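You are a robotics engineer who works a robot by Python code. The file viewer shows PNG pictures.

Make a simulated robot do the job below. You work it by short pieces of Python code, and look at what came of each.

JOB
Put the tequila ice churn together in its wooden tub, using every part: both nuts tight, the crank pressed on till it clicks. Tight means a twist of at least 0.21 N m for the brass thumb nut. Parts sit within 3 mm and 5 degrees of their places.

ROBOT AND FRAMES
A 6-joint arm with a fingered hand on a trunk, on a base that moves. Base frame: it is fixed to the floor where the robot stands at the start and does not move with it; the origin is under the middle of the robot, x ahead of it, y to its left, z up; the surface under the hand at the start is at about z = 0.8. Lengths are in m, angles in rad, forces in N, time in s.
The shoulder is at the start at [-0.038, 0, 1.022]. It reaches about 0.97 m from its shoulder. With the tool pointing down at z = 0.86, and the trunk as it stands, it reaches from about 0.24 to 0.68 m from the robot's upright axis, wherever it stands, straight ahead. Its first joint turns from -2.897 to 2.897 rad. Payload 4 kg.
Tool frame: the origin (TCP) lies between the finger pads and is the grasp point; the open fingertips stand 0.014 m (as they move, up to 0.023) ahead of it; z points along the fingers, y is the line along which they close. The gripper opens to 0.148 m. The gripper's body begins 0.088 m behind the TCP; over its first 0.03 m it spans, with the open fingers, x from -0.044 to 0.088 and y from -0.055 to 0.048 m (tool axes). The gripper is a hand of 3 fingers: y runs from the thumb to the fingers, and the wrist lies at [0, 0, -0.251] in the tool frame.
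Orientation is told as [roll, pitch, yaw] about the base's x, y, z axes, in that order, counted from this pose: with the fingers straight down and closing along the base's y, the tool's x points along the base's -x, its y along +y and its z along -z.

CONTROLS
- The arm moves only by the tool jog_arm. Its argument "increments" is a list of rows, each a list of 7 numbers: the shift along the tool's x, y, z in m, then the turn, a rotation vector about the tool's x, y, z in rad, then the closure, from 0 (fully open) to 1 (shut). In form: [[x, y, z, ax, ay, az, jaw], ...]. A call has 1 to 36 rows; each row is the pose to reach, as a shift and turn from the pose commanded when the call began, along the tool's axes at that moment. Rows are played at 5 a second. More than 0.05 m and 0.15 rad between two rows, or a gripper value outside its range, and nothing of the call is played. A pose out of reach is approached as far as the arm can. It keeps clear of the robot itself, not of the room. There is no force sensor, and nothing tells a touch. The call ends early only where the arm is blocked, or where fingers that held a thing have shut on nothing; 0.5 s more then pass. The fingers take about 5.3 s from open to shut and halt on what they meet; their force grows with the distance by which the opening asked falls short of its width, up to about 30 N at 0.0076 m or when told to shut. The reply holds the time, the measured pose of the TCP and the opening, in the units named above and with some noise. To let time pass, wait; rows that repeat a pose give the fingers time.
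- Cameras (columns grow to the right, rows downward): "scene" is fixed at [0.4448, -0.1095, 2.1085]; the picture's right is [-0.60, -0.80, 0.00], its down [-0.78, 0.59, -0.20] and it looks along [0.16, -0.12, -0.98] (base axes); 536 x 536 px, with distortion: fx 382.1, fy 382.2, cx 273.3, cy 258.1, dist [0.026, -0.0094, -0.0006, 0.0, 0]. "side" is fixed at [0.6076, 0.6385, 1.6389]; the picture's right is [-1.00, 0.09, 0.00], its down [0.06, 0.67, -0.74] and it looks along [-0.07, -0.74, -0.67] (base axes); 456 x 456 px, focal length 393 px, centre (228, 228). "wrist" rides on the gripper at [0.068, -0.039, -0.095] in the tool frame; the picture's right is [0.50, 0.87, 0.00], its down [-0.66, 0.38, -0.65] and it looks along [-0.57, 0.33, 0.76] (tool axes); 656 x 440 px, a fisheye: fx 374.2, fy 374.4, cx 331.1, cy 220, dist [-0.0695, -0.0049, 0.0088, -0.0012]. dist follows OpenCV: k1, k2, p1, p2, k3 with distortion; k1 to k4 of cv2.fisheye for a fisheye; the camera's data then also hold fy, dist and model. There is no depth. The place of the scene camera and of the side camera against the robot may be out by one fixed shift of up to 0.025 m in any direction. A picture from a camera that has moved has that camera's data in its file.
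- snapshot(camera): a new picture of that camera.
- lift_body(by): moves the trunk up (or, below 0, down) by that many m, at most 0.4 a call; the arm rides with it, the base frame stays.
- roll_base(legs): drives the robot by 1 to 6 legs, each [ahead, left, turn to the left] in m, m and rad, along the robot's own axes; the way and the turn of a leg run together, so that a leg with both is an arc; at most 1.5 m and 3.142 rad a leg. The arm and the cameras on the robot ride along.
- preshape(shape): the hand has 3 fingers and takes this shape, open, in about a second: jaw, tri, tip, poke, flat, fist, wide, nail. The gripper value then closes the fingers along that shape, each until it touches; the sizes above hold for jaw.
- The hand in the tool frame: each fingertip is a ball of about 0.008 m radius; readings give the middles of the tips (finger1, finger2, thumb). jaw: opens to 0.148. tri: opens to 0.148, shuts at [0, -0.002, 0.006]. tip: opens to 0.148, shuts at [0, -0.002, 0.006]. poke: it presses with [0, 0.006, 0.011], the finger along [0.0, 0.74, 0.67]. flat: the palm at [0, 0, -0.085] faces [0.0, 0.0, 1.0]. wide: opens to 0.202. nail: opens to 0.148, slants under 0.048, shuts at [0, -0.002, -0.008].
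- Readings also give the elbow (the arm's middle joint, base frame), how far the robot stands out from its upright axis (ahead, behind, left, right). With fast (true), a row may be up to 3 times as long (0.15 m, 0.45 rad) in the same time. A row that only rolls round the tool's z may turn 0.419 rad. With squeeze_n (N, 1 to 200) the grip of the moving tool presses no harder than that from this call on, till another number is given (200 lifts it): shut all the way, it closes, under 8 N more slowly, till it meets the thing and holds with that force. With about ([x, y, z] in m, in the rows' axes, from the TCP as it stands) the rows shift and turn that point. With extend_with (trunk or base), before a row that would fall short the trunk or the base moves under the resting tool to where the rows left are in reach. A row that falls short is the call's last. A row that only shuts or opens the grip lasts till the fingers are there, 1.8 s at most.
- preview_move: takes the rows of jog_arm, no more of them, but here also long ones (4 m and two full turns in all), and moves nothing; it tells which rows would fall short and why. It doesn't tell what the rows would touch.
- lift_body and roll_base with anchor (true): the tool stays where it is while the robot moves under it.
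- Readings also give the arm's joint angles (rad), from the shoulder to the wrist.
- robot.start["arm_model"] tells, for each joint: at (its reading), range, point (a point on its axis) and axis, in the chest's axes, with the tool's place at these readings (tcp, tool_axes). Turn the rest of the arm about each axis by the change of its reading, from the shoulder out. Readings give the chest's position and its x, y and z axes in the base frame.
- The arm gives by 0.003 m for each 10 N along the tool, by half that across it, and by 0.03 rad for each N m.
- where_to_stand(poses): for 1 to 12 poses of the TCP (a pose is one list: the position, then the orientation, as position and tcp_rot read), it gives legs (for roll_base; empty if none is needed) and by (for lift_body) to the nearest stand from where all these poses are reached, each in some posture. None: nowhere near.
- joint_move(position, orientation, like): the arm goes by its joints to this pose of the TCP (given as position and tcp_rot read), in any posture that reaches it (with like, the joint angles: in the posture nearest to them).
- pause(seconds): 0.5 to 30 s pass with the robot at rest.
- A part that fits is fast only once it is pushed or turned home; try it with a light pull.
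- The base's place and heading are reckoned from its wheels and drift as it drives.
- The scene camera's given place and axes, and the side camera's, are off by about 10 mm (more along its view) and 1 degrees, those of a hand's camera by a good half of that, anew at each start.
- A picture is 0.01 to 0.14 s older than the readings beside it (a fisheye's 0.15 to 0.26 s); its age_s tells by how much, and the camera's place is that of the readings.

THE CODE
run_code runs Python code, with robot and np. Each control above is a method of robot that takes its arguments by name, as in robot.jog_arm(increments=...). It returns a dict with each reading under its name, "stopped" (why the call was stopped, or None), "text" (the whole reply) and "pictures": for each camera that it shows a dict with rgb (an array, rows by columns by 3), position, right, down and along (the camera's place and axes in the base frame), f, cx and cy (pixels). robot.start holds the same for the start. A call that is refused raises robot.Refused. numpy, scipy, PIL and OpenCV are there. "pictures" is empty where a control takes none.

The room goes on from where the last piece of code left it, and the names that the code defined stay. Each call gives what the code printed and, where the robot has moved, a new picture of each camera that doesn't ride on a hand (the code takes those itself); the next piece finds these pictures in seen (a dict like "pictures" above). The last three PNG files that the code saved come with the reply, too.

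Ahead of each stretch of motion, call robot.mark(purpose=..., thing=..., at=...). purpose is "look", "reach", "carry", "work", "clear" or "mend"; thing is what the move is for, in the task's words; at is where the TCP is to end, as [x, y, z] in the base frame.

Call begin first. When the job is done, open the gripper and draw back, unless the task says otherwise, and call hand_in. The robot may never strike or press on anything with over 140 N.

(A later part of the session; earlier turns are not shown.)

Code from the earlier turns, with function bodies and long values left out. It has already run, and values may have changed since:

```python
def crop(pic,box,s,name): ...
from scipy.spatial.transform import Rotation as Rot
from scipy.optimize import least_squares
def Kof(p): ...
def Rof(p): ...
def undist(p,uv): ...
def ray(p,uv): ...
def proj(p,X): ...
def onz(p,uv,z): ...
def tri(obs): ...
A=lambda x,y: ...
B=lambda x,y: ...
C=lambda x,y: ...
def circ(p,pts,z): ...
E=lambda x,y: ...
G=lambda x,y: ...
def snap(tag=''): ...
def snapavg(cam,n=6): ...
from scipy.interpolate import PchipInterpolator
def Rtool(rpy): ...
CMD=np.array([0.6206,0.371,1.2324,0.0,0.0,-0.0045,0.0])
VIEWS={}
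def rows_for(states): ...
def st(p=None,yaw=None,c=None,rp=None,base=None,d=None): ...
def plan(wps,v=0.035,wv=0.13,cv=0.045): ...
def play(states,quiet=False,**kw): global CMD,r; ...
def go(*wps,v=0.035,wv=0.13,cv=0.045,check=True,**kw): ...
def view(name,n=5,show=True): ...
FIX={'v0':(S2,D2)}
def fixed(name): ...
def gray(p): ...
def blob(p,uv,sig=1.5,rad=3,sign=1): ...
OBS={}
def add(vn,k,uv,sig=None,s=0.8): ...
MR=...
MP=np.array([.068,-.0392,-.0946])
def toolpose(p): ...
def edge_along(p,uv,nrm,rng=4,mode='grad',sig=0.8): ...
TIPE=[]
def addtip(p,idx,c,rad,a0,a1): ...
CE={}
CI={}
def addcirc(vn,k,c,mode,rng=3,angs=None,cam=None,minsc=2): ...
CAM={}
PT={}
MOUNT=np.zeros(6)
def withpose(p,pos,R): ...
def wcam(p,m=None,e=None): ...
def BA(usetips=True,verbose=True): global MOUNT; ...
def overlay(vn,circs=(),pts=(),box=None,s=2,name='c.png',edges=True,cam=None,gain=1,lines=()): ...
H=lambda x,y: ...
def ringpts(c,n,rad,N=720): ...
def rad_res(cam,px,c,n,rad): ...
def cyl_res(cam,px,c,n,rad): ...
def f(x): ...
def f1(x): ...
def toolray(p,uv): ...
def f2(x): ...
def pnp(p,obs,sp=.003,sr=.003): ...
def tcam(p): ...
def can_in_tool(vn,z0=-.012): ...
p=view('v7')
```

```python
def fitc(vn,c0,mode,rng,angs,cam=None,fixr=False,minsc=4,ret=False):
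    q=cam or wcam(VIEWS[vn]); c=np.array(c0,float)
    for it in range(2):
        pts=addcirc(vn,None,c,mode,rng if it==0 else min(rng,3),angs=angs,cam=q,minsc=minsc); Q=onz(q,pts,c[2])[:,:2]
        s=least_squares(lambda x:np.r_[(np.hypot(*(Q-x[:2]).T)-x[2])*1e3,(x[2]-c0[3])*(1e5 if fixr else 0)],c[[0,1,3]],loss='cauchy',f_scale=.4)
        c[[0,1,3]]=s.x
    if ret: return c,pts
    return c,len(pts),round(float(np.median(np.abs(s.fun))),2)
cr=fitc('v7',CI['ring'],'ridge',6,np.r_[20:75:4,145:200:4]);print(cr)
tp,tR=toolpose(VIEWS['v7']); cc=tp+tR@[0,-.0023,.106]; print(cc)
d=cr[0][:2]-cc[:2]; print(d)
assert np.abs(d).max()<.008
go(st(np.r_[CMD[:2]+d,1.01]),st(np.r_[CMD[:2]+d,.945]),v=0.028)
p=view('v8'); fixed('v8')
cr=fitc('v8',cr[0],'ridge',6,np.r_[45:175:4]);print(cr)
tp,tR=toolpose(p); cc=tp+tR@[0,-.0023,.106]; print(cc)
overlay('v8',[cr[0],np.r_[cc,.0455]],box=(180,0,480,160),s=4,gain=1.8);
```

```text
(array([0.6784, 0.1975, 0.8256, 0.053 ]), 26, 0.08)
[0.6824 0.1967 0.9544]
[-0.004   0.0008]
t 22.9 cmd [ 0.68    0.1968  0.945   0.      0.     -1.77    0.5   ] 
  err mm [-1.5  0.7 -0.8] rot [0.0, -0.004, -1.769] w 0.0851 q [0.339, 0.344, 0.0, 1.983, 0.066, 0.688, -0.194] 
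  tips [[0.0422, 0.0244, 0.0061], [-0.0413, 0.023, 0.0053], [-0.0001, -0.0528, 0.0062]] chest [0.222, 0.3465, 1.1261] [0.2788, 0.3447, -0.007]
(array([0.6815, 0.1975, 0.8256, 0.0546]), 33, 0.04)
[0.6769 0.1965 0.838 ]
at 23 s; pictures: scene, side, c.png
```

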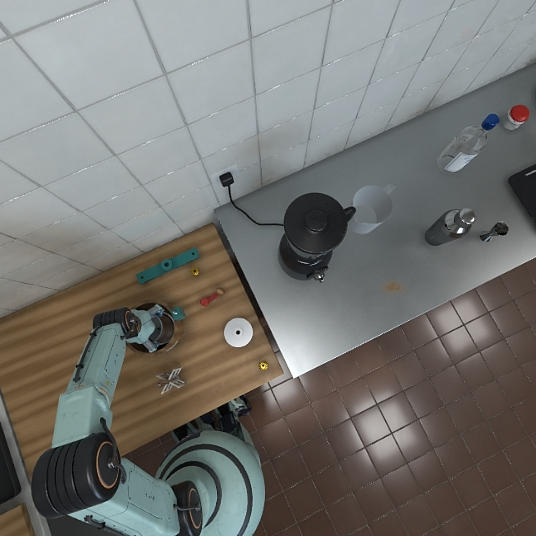

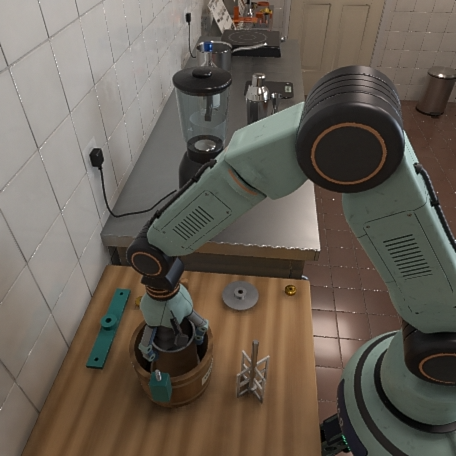

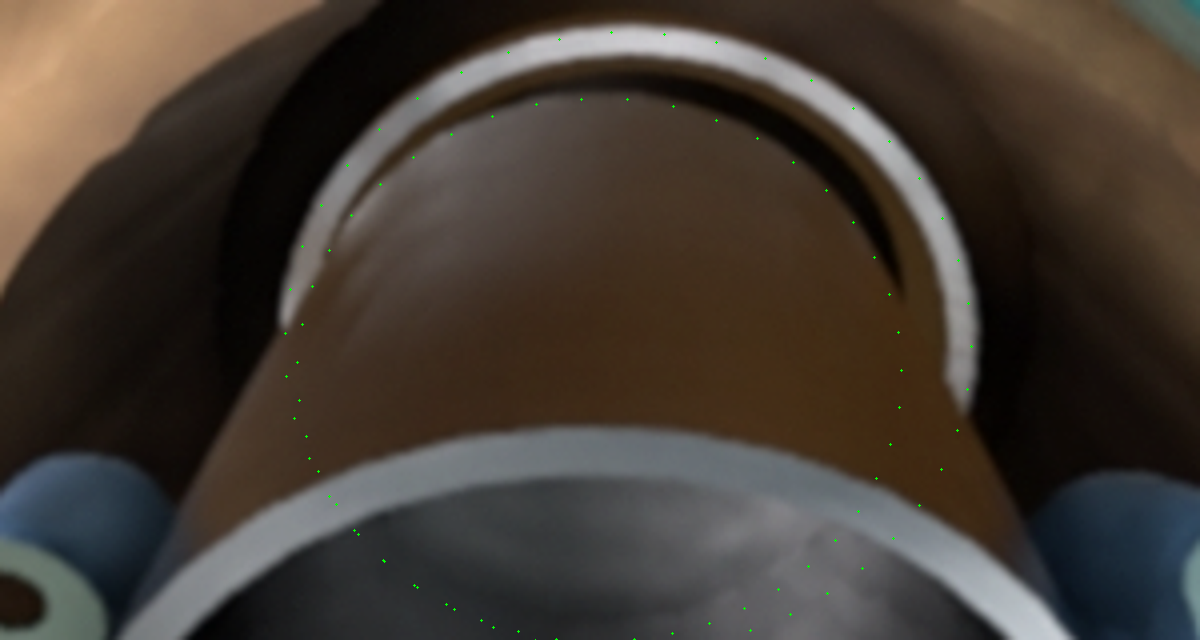

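```python
ci=fitc('v8',np.r_[cr[0][:3],.051],'up',4,np.r_[35:165:3]);co=fitc('v8',np.r_[cr[0][:3],.055],'down',4,np.r_[35:175:3]);print(ci,co)
cb=fitc('v8',np.r_[cc,.0462],'down',3,np.r_[50:155:3]);print(cb)
print(can_in_tool('v8',-.014))
q=wcam(VIEWS['v8'])
# side silhouettes of the can
sl=[edge_along(VIEWS['v8'],(180+x/4,y/4),n_,3)[0] for x,y,n_ in[(320,270,(1,0)),(300,305,(1,0)),(250,380,(1,0)),(220,432,(1,0)),(955,392,(1,0)),(985,445,(1,0))]]
print(cyl_res(q,sl,cb[0][:3],np.array([0,0,1.]),.0455))
VIEWS['D8']=FIX['v8'][1];VIEWS['S8']=FIX['v8'][0]
overlay('D8',[np.r_[.682,.196,.957,.0438]],[PT['stud1'],PT['stud2']],cam=CAM['D'],box=(115,280,235,410),s=7,name='a.png',gain=1.5);
```

```text
(array([0.6815, 0.1975, 0.8256, 0.0509]), 44, 0.05) (array([0.6815, 0.1974, 0.8256, 0.0557]), 47, 0.06)
(array([0.6768, 0.1981, 0.838 , 0.045 ]), 35, 0.06)
(array([-0.0007, -0.0024, -0.014 ,  0.0062,  0.0039]), np.float64(0.02102976995224312))
[-0.0007 -0.0006 -0.     -0.      0.0003 -0.001 ]
at 23 s; pictures: a.png
```

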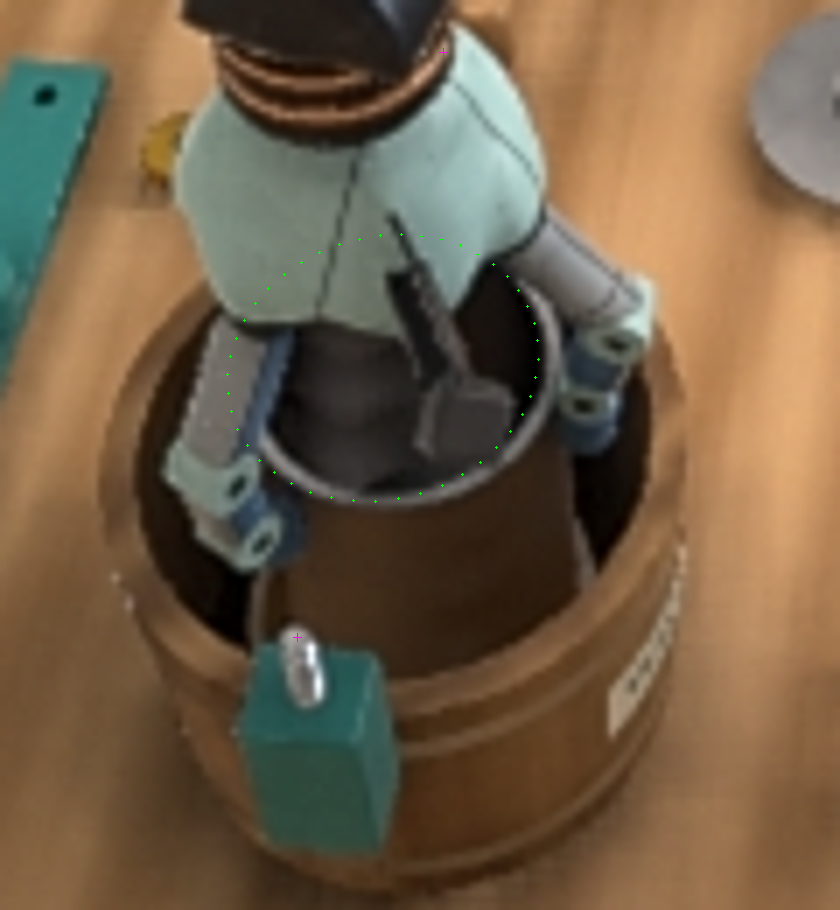

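```python
go(st([.6842,.1965,.936]),st([.6842,.1965,.911]),v=0.012)
def canrep(vn):
    p=VIEWS[vn];tp,tR=toolpose(p); ct=can_in_tool(vn,-.014); cc=tp+tR@[0,-.0023,.12+ct[0][2]]
    ci=fitc(vn,np.r_[.6815,.1975,.8256,.051],'up',5,np.r_[45:165:3]);co=fitc(vn,np.r_[ci[0][:3],.0557],'down',4,np.r_[45:175:3])
    cb=fitc(vn,np.r_[cc,.0455],'down',3,np.r_[55:160:3],minsc=1.5)
    print('ring',ci,co,'\nfoot',cb,'\nrim',tp+tR@ct[0][:3],ct)
    overlay(vn,[ci[0],cb[0]],box=(150,0,510,200),s=4,gain=1.8)
view('v9');canrep('v9')
```

```text
t 24.1 cmd [ 0.6842  0.1965  0.911   0.      0.     -1.77    0.5   ] 
  err mm [1.3 0.6 6.9] rot [0.002, -0.002, -1.767] w 0.0844 q [0.33, 0.407, 0.0, 1.974, 0.072, 0.632, -0.194] 
  tips [[0.0423, 0.0241, 0.005], [-0.0404, 0.0255, 0.0047], [0.001, -0.0545, 0.0058]] chest [0.2214, 0.3467, 1.1262] [0.2788, 0.3447, -0.007]
ring (array([0.6813, 0.198 , 0.8256, 0.05  ]), 40, 0.05) (array([0.6814, 0.1978, 0.8256, 0.0549]), 44, 0.05) 
foot (array([0.6817, 0.1984, 0.8124, 0.0448]), 35, 0.07) 
rim [0.6827 0.1962 0.9324] (array([-0.0007, -0.0023, -0.0161,  0.0059, -0.0064]), np.float64(0.04711424796969427))
at 24 s; pictures: scene, side, c.png
```

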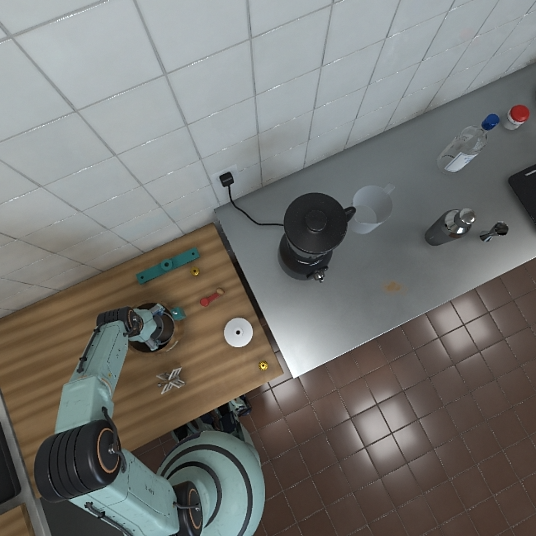

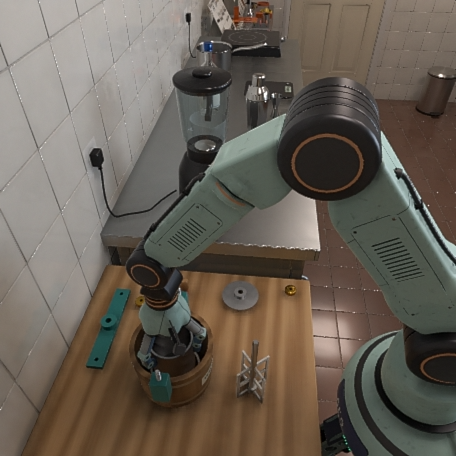

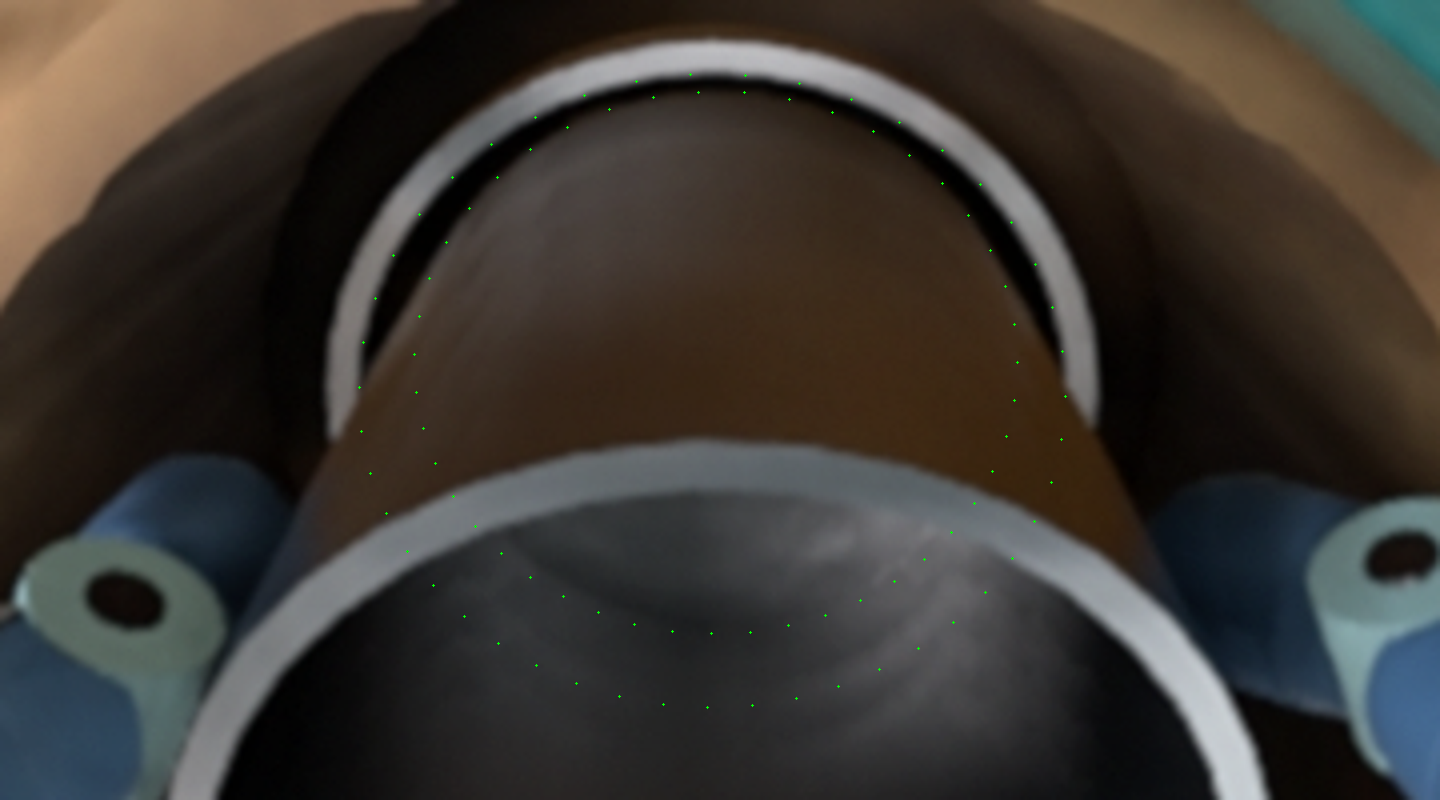

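```python
robot.mark(purpose='clear',thing='steel can in the tub',at=[0.675,0.205,1.02])
play([st([.6842,.1965,.9185]),st([.6842,.1965,.9185],c=0.33)])
go(st([.6842,.1965,.985]),st([.672,.208,1.02]),v=0.028)
view('v10');fixed('v10')
overlay('v10',[CI['ring'],np.r_[.682,.196,.933,.0438]],[PT[k] for k in('stud1','stud2','br1','brc','br2','nutB','lid','nutA','hub','shaft')]);
```

```text
t 25.4 cmd [ 0.6842  0.1965  0.9185  0.      0.     -1.77    0.33  ] 
  err mm [ 0.8 -0.9 -0.2] rot [0.0, -0.004, -1.769] w 0.0989 q [0.33, 0.401, 0.0, 1.977, 0.068, 0.634, -0.19] 
  tips [[0.0501, 0.0291, 0.0056], [-0.05, 0.0293, 0.0059], [-0.0005, -0.0583, 0.0063]] chest [0.2219, 0.3465, 1.1261] [0.2788, 0.3447, -0.007]
t 27.0 cmd [ 0.672  0.208  1.02   0.     0.    -1.77   0.33 ] 
  err mm [-0.4  0.5 -0.2] rot [0.002, -0.004, -1.769] w 0.0988 q [0.323, 0.192, 0.0, 1.951, 0.052, 0.867, -0.162] 
  tips [[0.0501, 0.0291, 0.0056], [-0.05, 0.0293, 0.0059], [-0.0001, -0.0574, 0.0061]] chest [0.2218, 0.3466, 1.1261] [0.2788, 0.3447, -0.007]
at 27 s; pictures: scene, side, c.png
```

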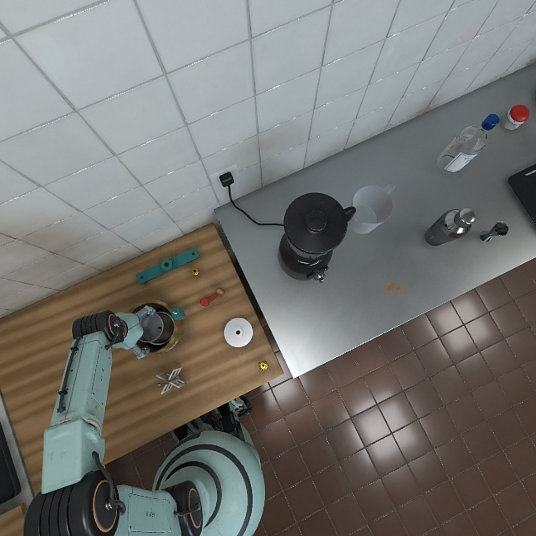

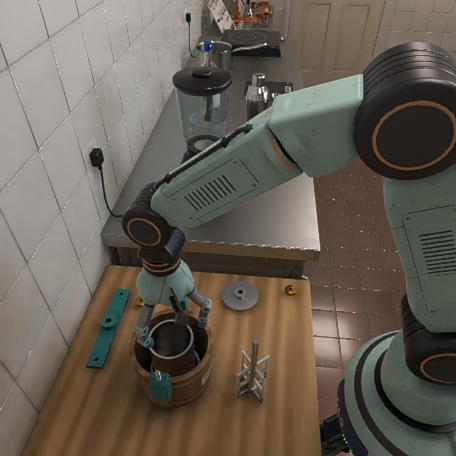

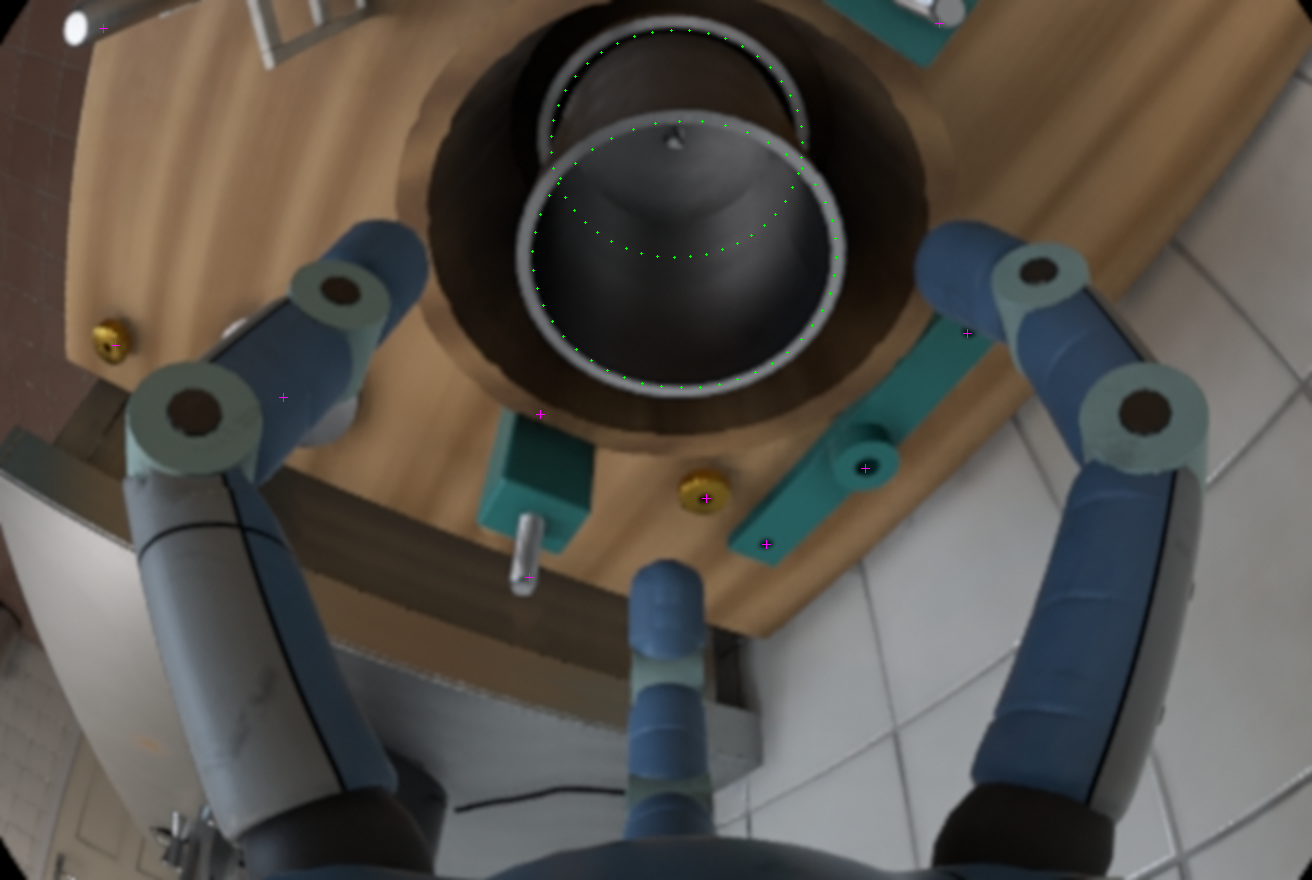

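```python
def plan(wps,v=0.035,wv=0.13,cv=0.045):
    P=np.array([CMD]+list(wps)); dd=np.diff(P,axis=0)
    L=np.maximum.reduce([np.linalg.norm(dd[:,:3],axis=1)/v,np.linalg.norm(dd[:,3:6],axis=1)/wv,np.abs(dd[:,6])/cv,np.full(len(dd),1e-3)])
    T=np.r_[0,np.cumsum(L)]; f=PchipInterpolator(T,P,axis=0)
    tt=np.linspace(0,T[-1],600); Q=f(tt); dq=np.diff(Q,axis=0)
    l=np.r_[0,np.cumsum(np.maximum.reduce([np.linalg.norm(dq[:,:3],axis=1)/v,np.linalg.norm(dq[:,3:6],axis=1)/wv,np.abs(dq[:,6])/cv])+1e-9)]
    n=3
    while True:
        k=np.arange(n); wgt=np.minimum(np.minimum(1,(k+1)/2.5),np.interp(n-1-k,[0,1,2,3],[.02,.2,.6,1]))
        if wgt.sum()>=l[-1]: break
        n+=1
    return f(np.interp(np.cumsum(wgt)/wgt.sum()*l[-1],l,tt))
crop(VIEWS['v10'],(305,40,370,100),12,'a.png')
robot.mark(purpose='reach',thing='dasher of the churn',at=[0.5185,0.248,0.968])
go(st([.60,.235,1.04],c=0.48),st([.5185,.248,1.02],c=0.62))
view('v11');fixed('v11')
overlay('v11',[CI['ring'],np.r_[.682,.196,.933,.0438]],[PT[k] for k in('stud1','stud2','br1','brc','br2','nutB','lid','nutA','hub','shaft')]);
```

```text
t 29.3 cmd [ 0.5185  0.248   1.02    0.      0.     -1.77    0.62  ] 
  err mm [ 0.6  0.9 -0.5] rot [0.002, -0.004, -1.769] w 0.0557 q [0.367, -0.175, 0.0, 2.436, 0.066, 0.752, -0.22] 
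  tips [[0.0303, 0.0184, 0.0062], [-0.0312, 0.0183, 0.0064], [0.0007, -0.0357, 0.0065]] chest [0.2218, 0.3465, 1.1261] [0.2788, 0.3447, -0.007]
at 29 s; pictures: scene, side, a.png, c.png
```

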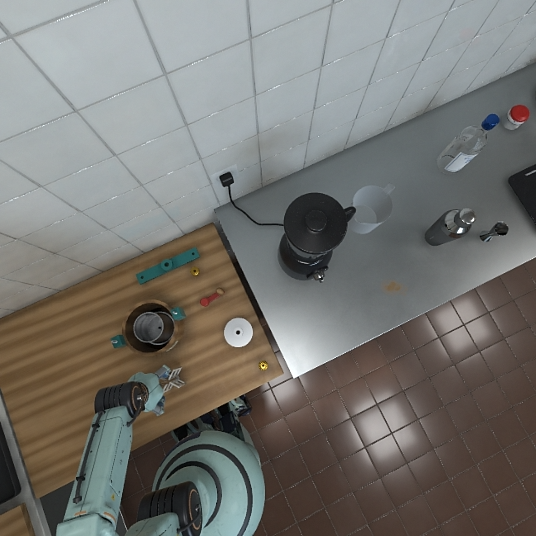

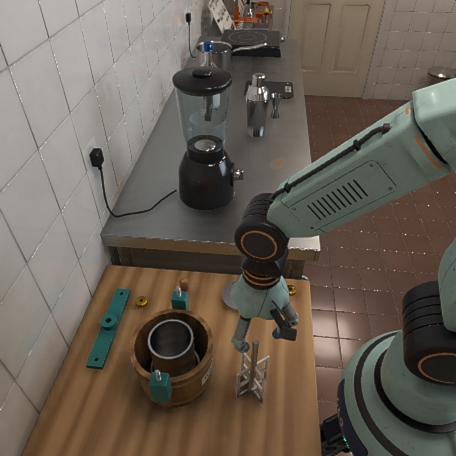

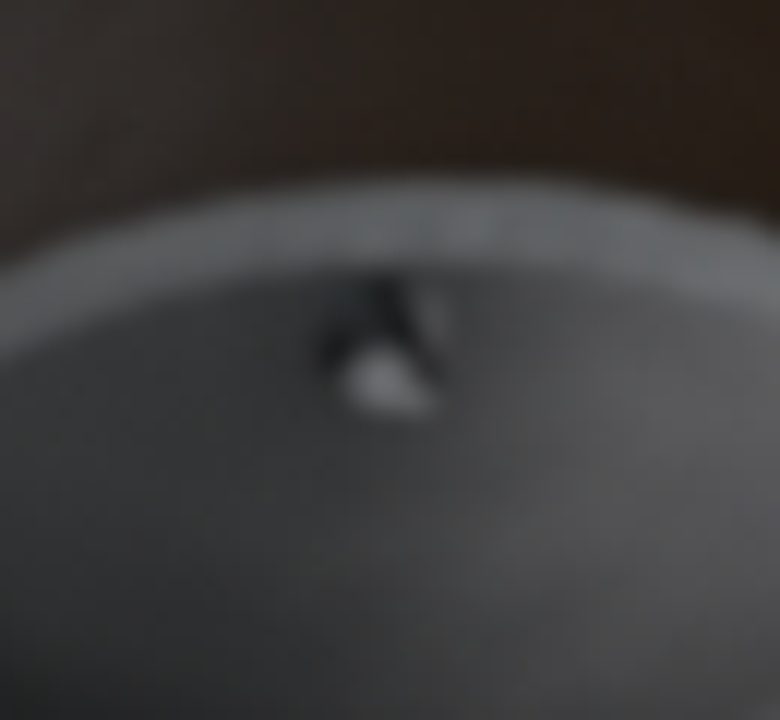

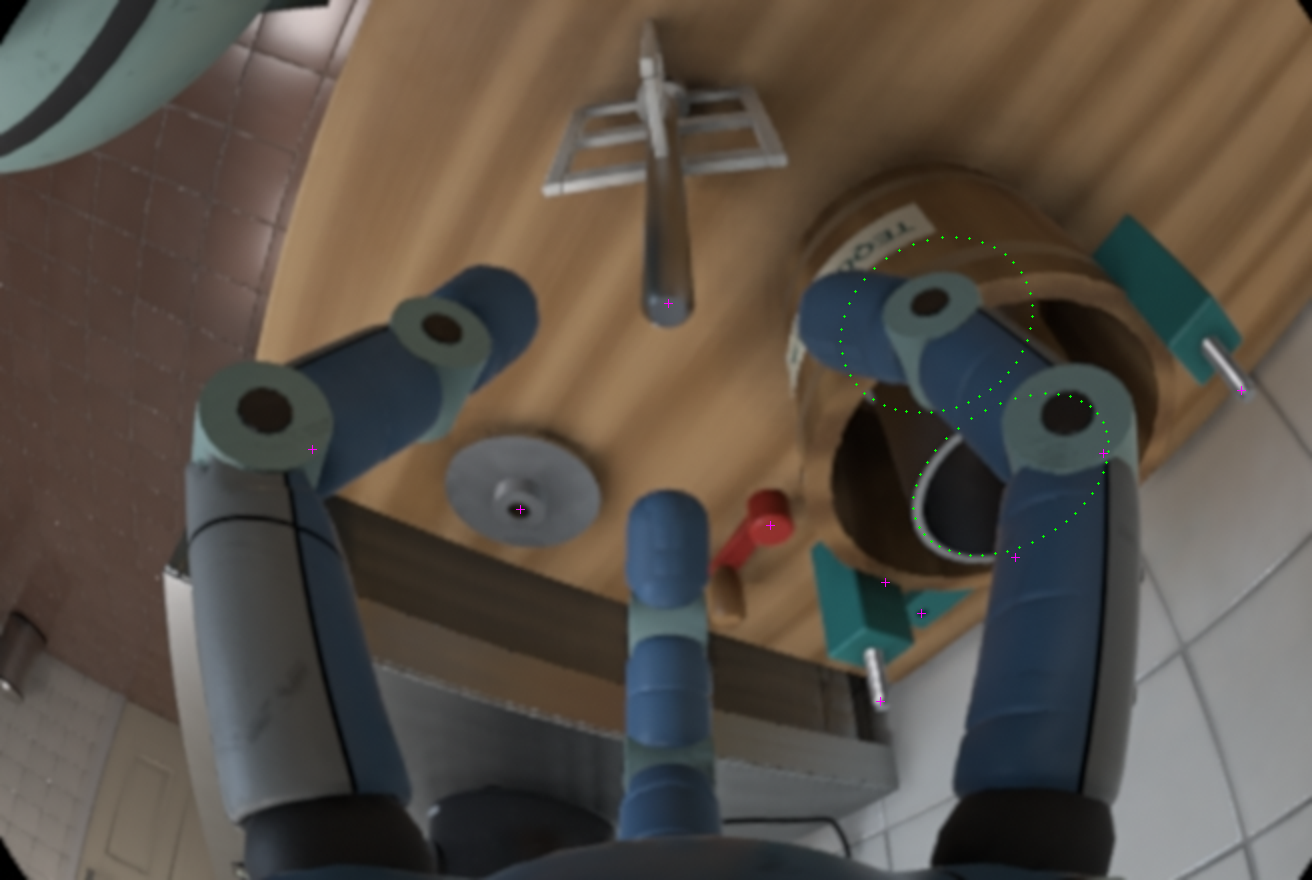

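```python
def BA(usetips=True,verbose=True):
    global MOUNT
    vns=sorted({v for v,k in OBS}|{v for v,k in CE}); 
    pts=sorted({k for v,k in OBS if sum(kk==k for vv,kk in OBS)>1}); cs=sorted({k for v,k in CE})
    for v in vns:
        if v not in('S','D'): VIEWS[v]['tp']=toolpose(VIEWS[v])
    X0=[PT[k] if k in PT else tri([(CAM[v] if v in CAM else wcam(VIEWS[v]),OBS[(v,kk)][0]) for v,kk in OBS if kk==k])[0] for k in pts]
    x0=np.r_[MOUNT,np.zeros(3),.009,np.ravel([VIEWS[v].get('e',np.zeros(6)) for v in vns]),np.ravel(X0),np.ravel([CI[k] for k in cs])]
    CN={key:np.c_[undist(VIEWS[key[0]],e),np.ones(len(e))] for key,e in CE.items()}
    def unpack(x):
        m=x[:6];od=x[6:9];i=10;cams={};pri=[m[:3]/.005,m[3:]/.01,od/[.015,.015,.02],[(x[9]-.008)/.001]]
        for v in vns:
            e=x[i:i+6];i+=6;p=VIEWS[v];p['e']=e.copy()
            if v in('S','D'): cams[v]=withpose(p,p['position']+e[:3],Rot.from_rotvec(e[3:]).as_matrix()@Rof(p)); pri+=[e[:3]/.02,e[3:]/.02]
            else:
                q=wcam(p,m,e); pri+=[e[:3]/p.get('sp',.0005),e[3:]/p.get('sr',.001)]
                if v in('W0','W1'):
                    Rz=Rot.from_rotvec([0,0,od[2]]).as_matrix(); q=withpose(p,Rz@(q['position']-[.28,.34,0])+[.28+od[0],.34+od[1],0],Rz@Rof(q))
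                cams[v]=q
        P={k:x[i+3*j:i+3*j+3] for j,k in enumerate(pts)}; i+=3*len(pts)
        Cc={k:x[i+4*j:i+4*j+4] for j,k in enumerate(cs)}
        return cams,P,Cc,pri
    def res(x,rep=False):
        cams,P,Cc,out=unpack(x)
        for v in vns:
            ks=[k for vv,k in OBS if vv==v and k in P]
            if not ks: continue
            e=np.atleast_2d(proj(cams[v],[P[k] for k in ks]))-[OBS[(v,k)][0] for k in ks]
            out.append((e/np.array([OBS[(v,k)][1] for k in ks])[:,None]).ravel())
            if rep: print(v,np.round(VIEWS[v]['e']*1e3,1),{k:np.round(ee,1).tolist() for k,ee in zip(ks,e) if np.abs(ee).max()>.8})
        for (v,k),n in CN.items():
            d=n@Rof(cams[v]).T;o=cams[v]['position'];c=Cc[k];t=(c[2]-o[2])/d[:,2];Q=o+d*t[:,None]
            e=(np.hypot(*(Q[:,:2]-c[:2]).T)-c[3])/np.linalg.norm(c[:3]-o)*375
            out.append(e/.8)
            if rep and np.median(np.abs(e))>.3: print(v,k,len(e),'med',np.round(np.median(np.abs(e)),2),end='; ')
        if usetips:
            Rm=Rot.from_rotvec(x[3:6]).as_matrix()@MR
            for c,d in TIPE:
                e=np.linalg.norm(np.cross(d@Rm.T,c-MP-x[:3]),axis=1)-x[9]; out.append(e/.0008)
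        return np.concatenate(out)
    s=least_squares(res,x0,loss='soft_l1',x_scale=.001,max_nfev=25)
    cams,P,Cc,_=unpack(s.x); CAM.update(cams);PT.update(P);CI.update(Cc);MOUNT=s.x[:6].copy()
    sd=np.sqrt(np.diag(np.linalg.inv(s.jac.T@s.jac)))
    if verbose:
        res(s.x,True);print('\ncost',s.cost,'mount',s.x[:10],'\nsd',sd[:10])
        for k in P: print(k,P[k],end='; ')
        print()
        for k in Cc: print(k,Cc[k])
for v in('v1','v2','v4','v10','W1','v0'): VIEWS[v]['sp']=.004; VIEWS[v]['sr']=np.array([.002,.002,.02 if v in('v1','v2') else .003])
VIEWS['v0']['sp']=np.array([.003,.003,.0007])
v11=VIEWS['v11']
addtip(v11,2,(246,156),23,-35,115);addtip(v11,0,(422,158),23,80,230);addtip(v11,1,(334,265),20,0,180)
for k,uv,sg in[('nutA',(107,347),1.8),('nutB',(704,498),2.2),('br1',(766,545),2),('brc',(867,467),3),('stud1',(522,587),None),('stud2',(949,12),None),('shaft',(76,28),None),('t3',(1023,433),None)][:-1]: add('v10',k,C(*uv),sg)
for k,uv,sg in[('lid',(519,510),2.8),('br1',(922,613),1.5),('stud1',(882,705),None),('stud2',(1247,390),None),('shaft',(667,309),None)]: add('v11',k,C(*uv),sg)
addcirc('v10','ring',np.r_[circ(wcam(VIEWS['v10']),[C(543,130),C(675,21),C(803,130)],.826)[:2],.826,.054],'ridge',2.5,angs=np.r_[25:195:8],cam=wcam(VIEWS['v10']))
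BA()
crop(v11,(260,0,410,175),6,'a.png')
```

```text
D [ 2.3  8.1 -8.7 -0.6  3.8 -2.3] {}
S [-13.4  20.2  -5.1   0.3  -4.4  -1. ] {}
W0 [-0.  -0.   0.3  0.3 -0.2 -0.1] {'stud2': [-0.3, 2.6]}
W1 [ 2.   1.1 -0.5  0.8  0.4  0.7] {'stud2': [0.2, 2.4]}
v0 [ 0.4 -0.5  0.  -0.4 -0.9 -0.6] {'stud2': [0.6, -1.5], 't2': [-1.0, 0.5]}
v1 [-2.1  0.5 -0.4  2.5  2.2  1.7] {'shaft': [-1.0, 0.4]}
v10 [ 0.5 -1.5 -4.4 -3.  -3.  -0.2] {}
v11 [ 0.1 -0.  -0.4  0.2 -0.2  0. ] {}
v2 [-3.9  0.4  2.5 -0.6  2.2  3.3] {}
v4 [-1.4  0.8  2.5  0.4  0.5  0.3] {'stud1': [-0.1, 1.4]}
v2 can 36 med 0.41; 
cost 70.94674127315493 mount [ 0.0038 -0.0051 -0.0085 -0.0071  0.0027 -0.005   0.0026  0.0031 -0.0067  0.0088] 
sd [0.0003 0.0004 0.0005 0.0016 0.002  0.0021 0.002  0.0026 0.0026 0.0002]
br1 [ 0.8243 -0.0317  0.8098]; br2 [0.8612 0.1542 0.8103]; brc [0.8421 0.061  0.8263]; hub [0.6623 0.0326 0.8172]; lid [0.5139 0.0005 0.8211]; nutA [ 0.3792 -0.0024  0.814 ]; nutB [ 0.7706 -0.0016  0.8135]; shaft [0.5184 0.2489 0.9832]; stud1 [0.6618 0.1052 0.9827]; stud2 [0.6988 0.2911 0.9829]; t1 [0.9689 0.256  0.9307]; t2 [1.0048 0.4088 0.9251]; t3 [0.9386 0.1033 0.9307]; tbr [ 0.8782 -0.146   0.8007]; 
can [0.8655 0.2715 0.9223 0.0433]
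ring [0.6805 0.1982 0.8302 0.0519]
at 29 s; pictures: a.png
```

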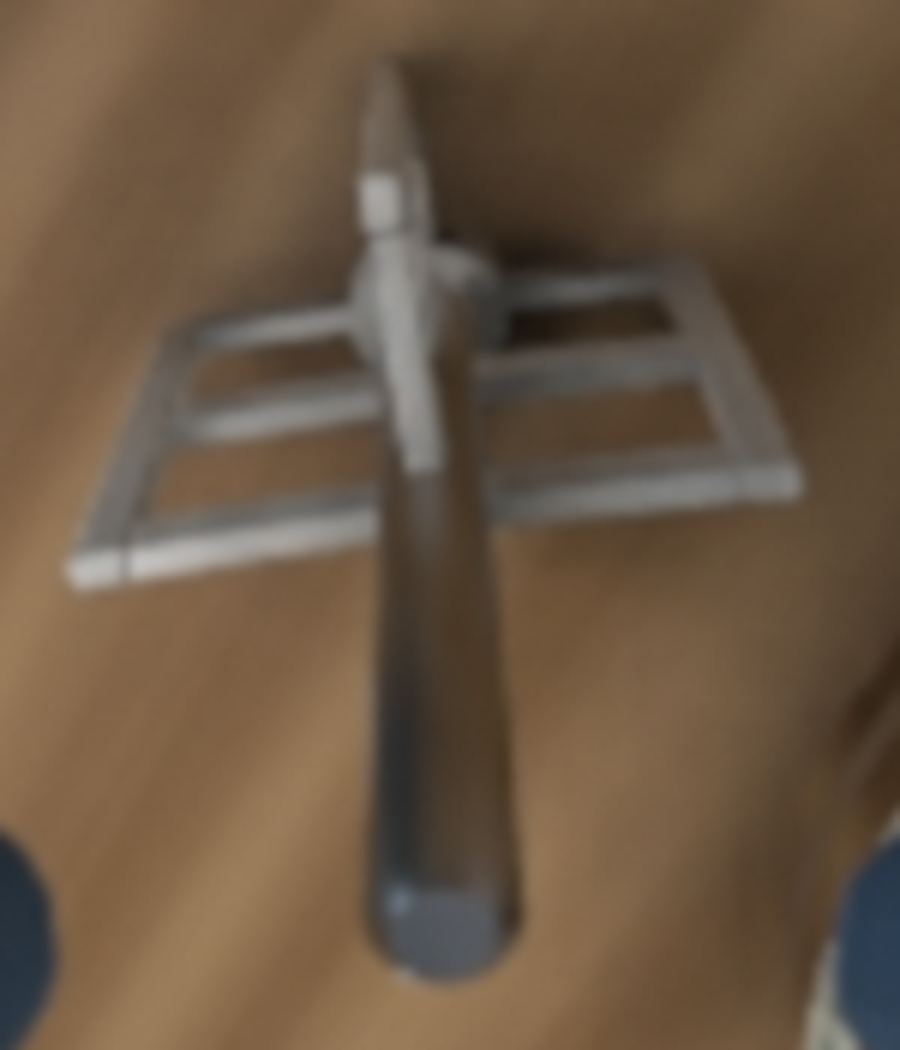

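```python
print(toolpose(v11)[0]-CMD[:3])
go(st([.5182,.2483,.965],c=0.76),v=0.022)
view('v12',show=False)
overlay('v12',[np.r_[PT['shaft'],.005],np.r_[PT['shaft'][:2],.802,.038]],[PT[k] for k in('stud1','stud2','lid','hub')]);
```

```text
[ 0.0003 -0.0003 -0.0002]
t 31.2 cmd [ 0.5182  0.2483  0.965   0.      0.     -1.77    0.76  ] 
  err mm [-0.3  2.   2.3] rot [0.0, -0.004, -1.769] w 0.035 q [0.354, -0.042, 0.0, 2.505, 0.084, 0.552, -0.23] 
  tips [[0.0216, 0.0112, 0.0062], [-0.0221, 0.0138, 0.0062], [-0.0002, -0.0262, 0.0062]] chest [0.2219, 0.3465, 1.1261] [0.2788, 0.3447, -0.007]
at 31 s; pictures: scene, side, c.png
```

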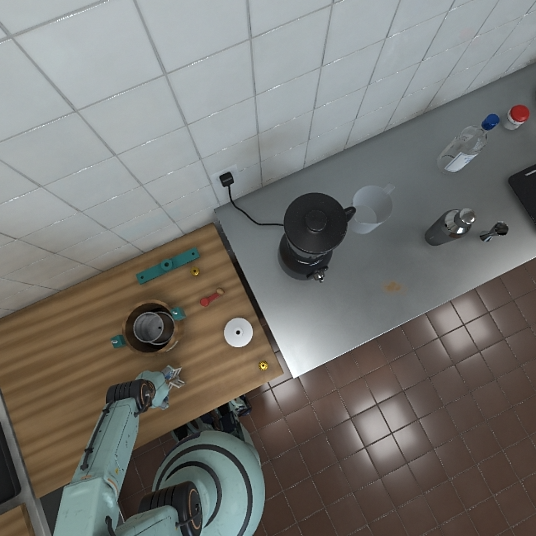

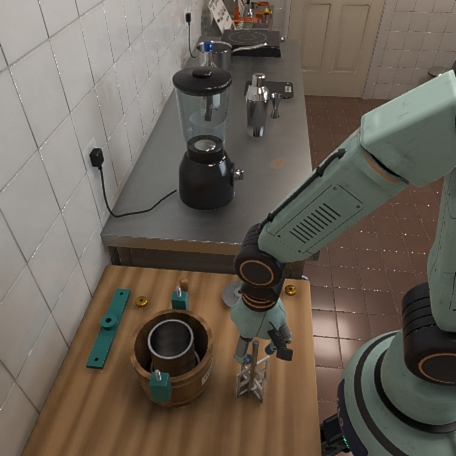

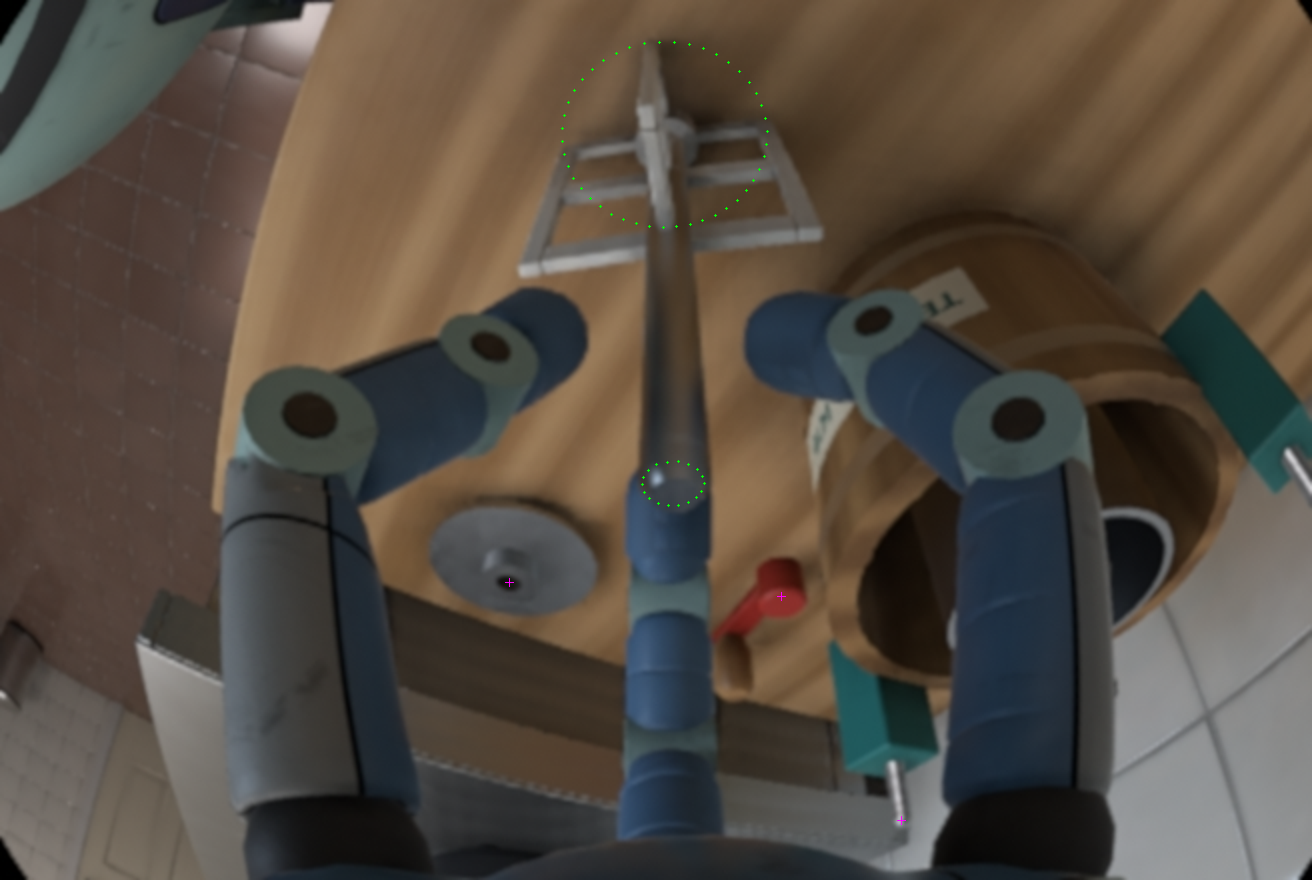

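```python
play([st(c=1.0)],squeeze_n=15)
view('v13');
```

```text
t 32.8 cmd [ 0.5182  0.2483  0.965   0.      0.     -1.77    1.    ] 
  err mm [ 0.3  1.7 -0.6] rot [0.0, -0.004, -1.769] w 0.0049 q [0.354, -0.038, 0.0, 2.506, 0.084, 0.548, -0.23] 
  tips [[0.011, 0.0068, 0.0058], [-0.01, 0.0056, 0.0058], [0.0, -0.0089, 0.0056]] chest [0.2219, 0.3465, 1.1261] [0.2788, 0.3447, -0.007]
at 33 s; pictures: scene, side, c.png
```

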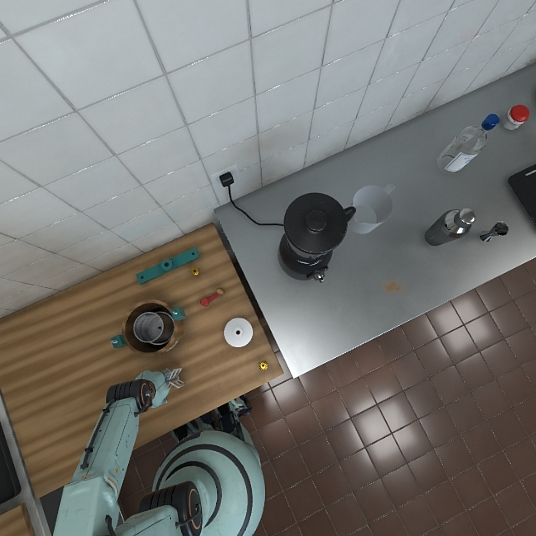

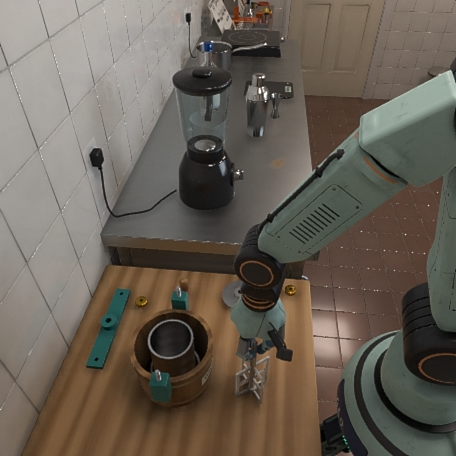

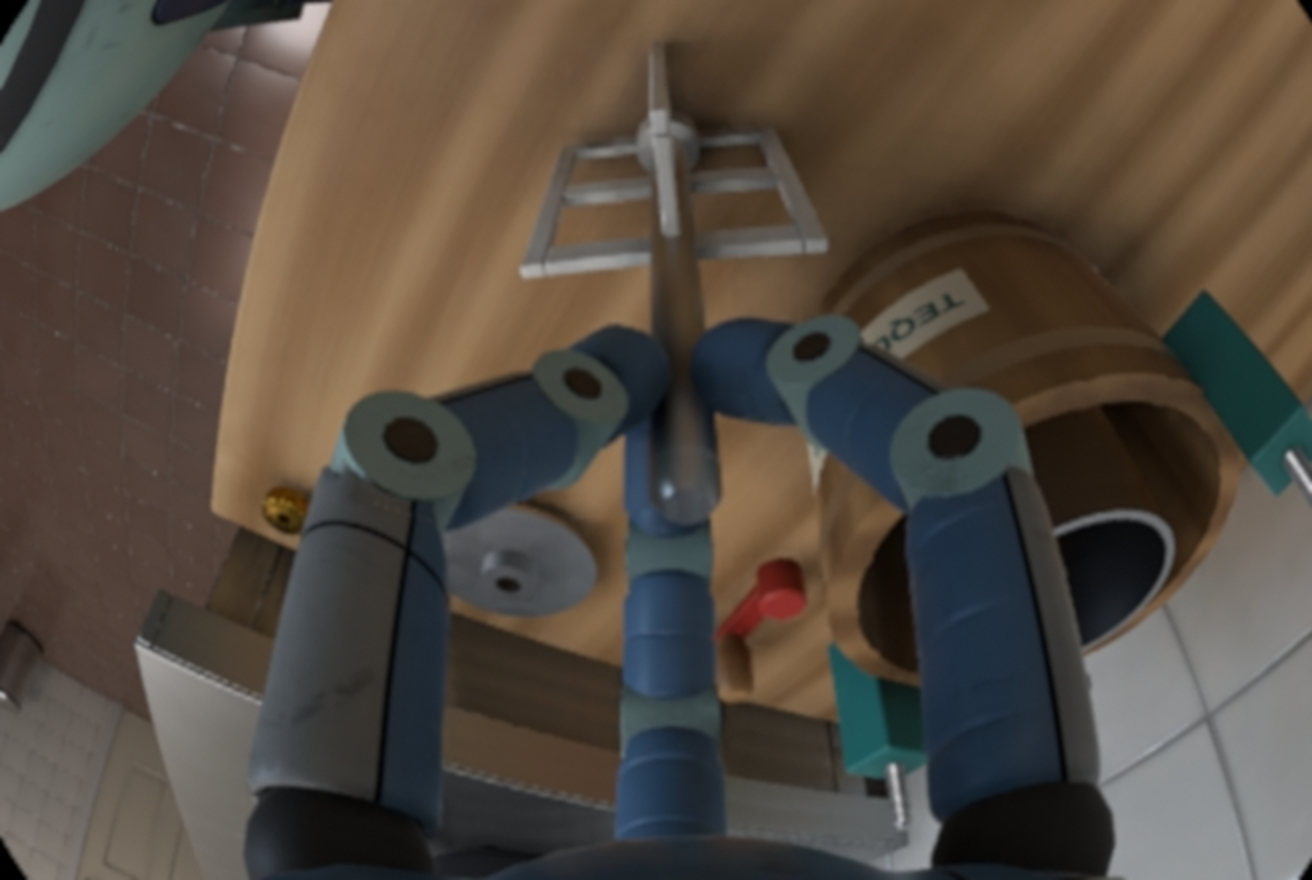

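```python
robot.mark(purpose='carry',thing='dasher into the can',at=[0.6805,0.198,0.985])
go(st([.526,.246,1.06]),st([.575,.231,1.128]),st([.68,.198,1.115]),v=0.032)
view('v14');fixed('v14')
overlay('v14',[CI['ring'],np.r_[CI['ring'][:2],.937,.0433]],[PT[k] for k in('stud1','stud2','br1','brc','br2','nutB','lid','nutA','hub')]);
crop(FIX['v14'][1],(115,220,235,410),5,'a.png')
```

```text
t 35.7 cmd [ 0.68   0.198  1.115  0.     0.    -1.77   1.   ] 
  err mm [1.7 1.7 2.4] rot [0.0, -0.004, -1.769] w 0.0058 q [0.351, 0.105, 0.0, 1.768, 0.047, 1.14, -0.175] 
  tips [[0.0105, 0.006, 0.0061], [-0.01, 0.0056, 0.0058], [0.0, -0.0089, 0.0056]] chest [0.2219, 0.3465, 1.1261] [0.2788, 0.3447, -0.007]
at 36 s; pictures: scene, side, c.png, a.png
```

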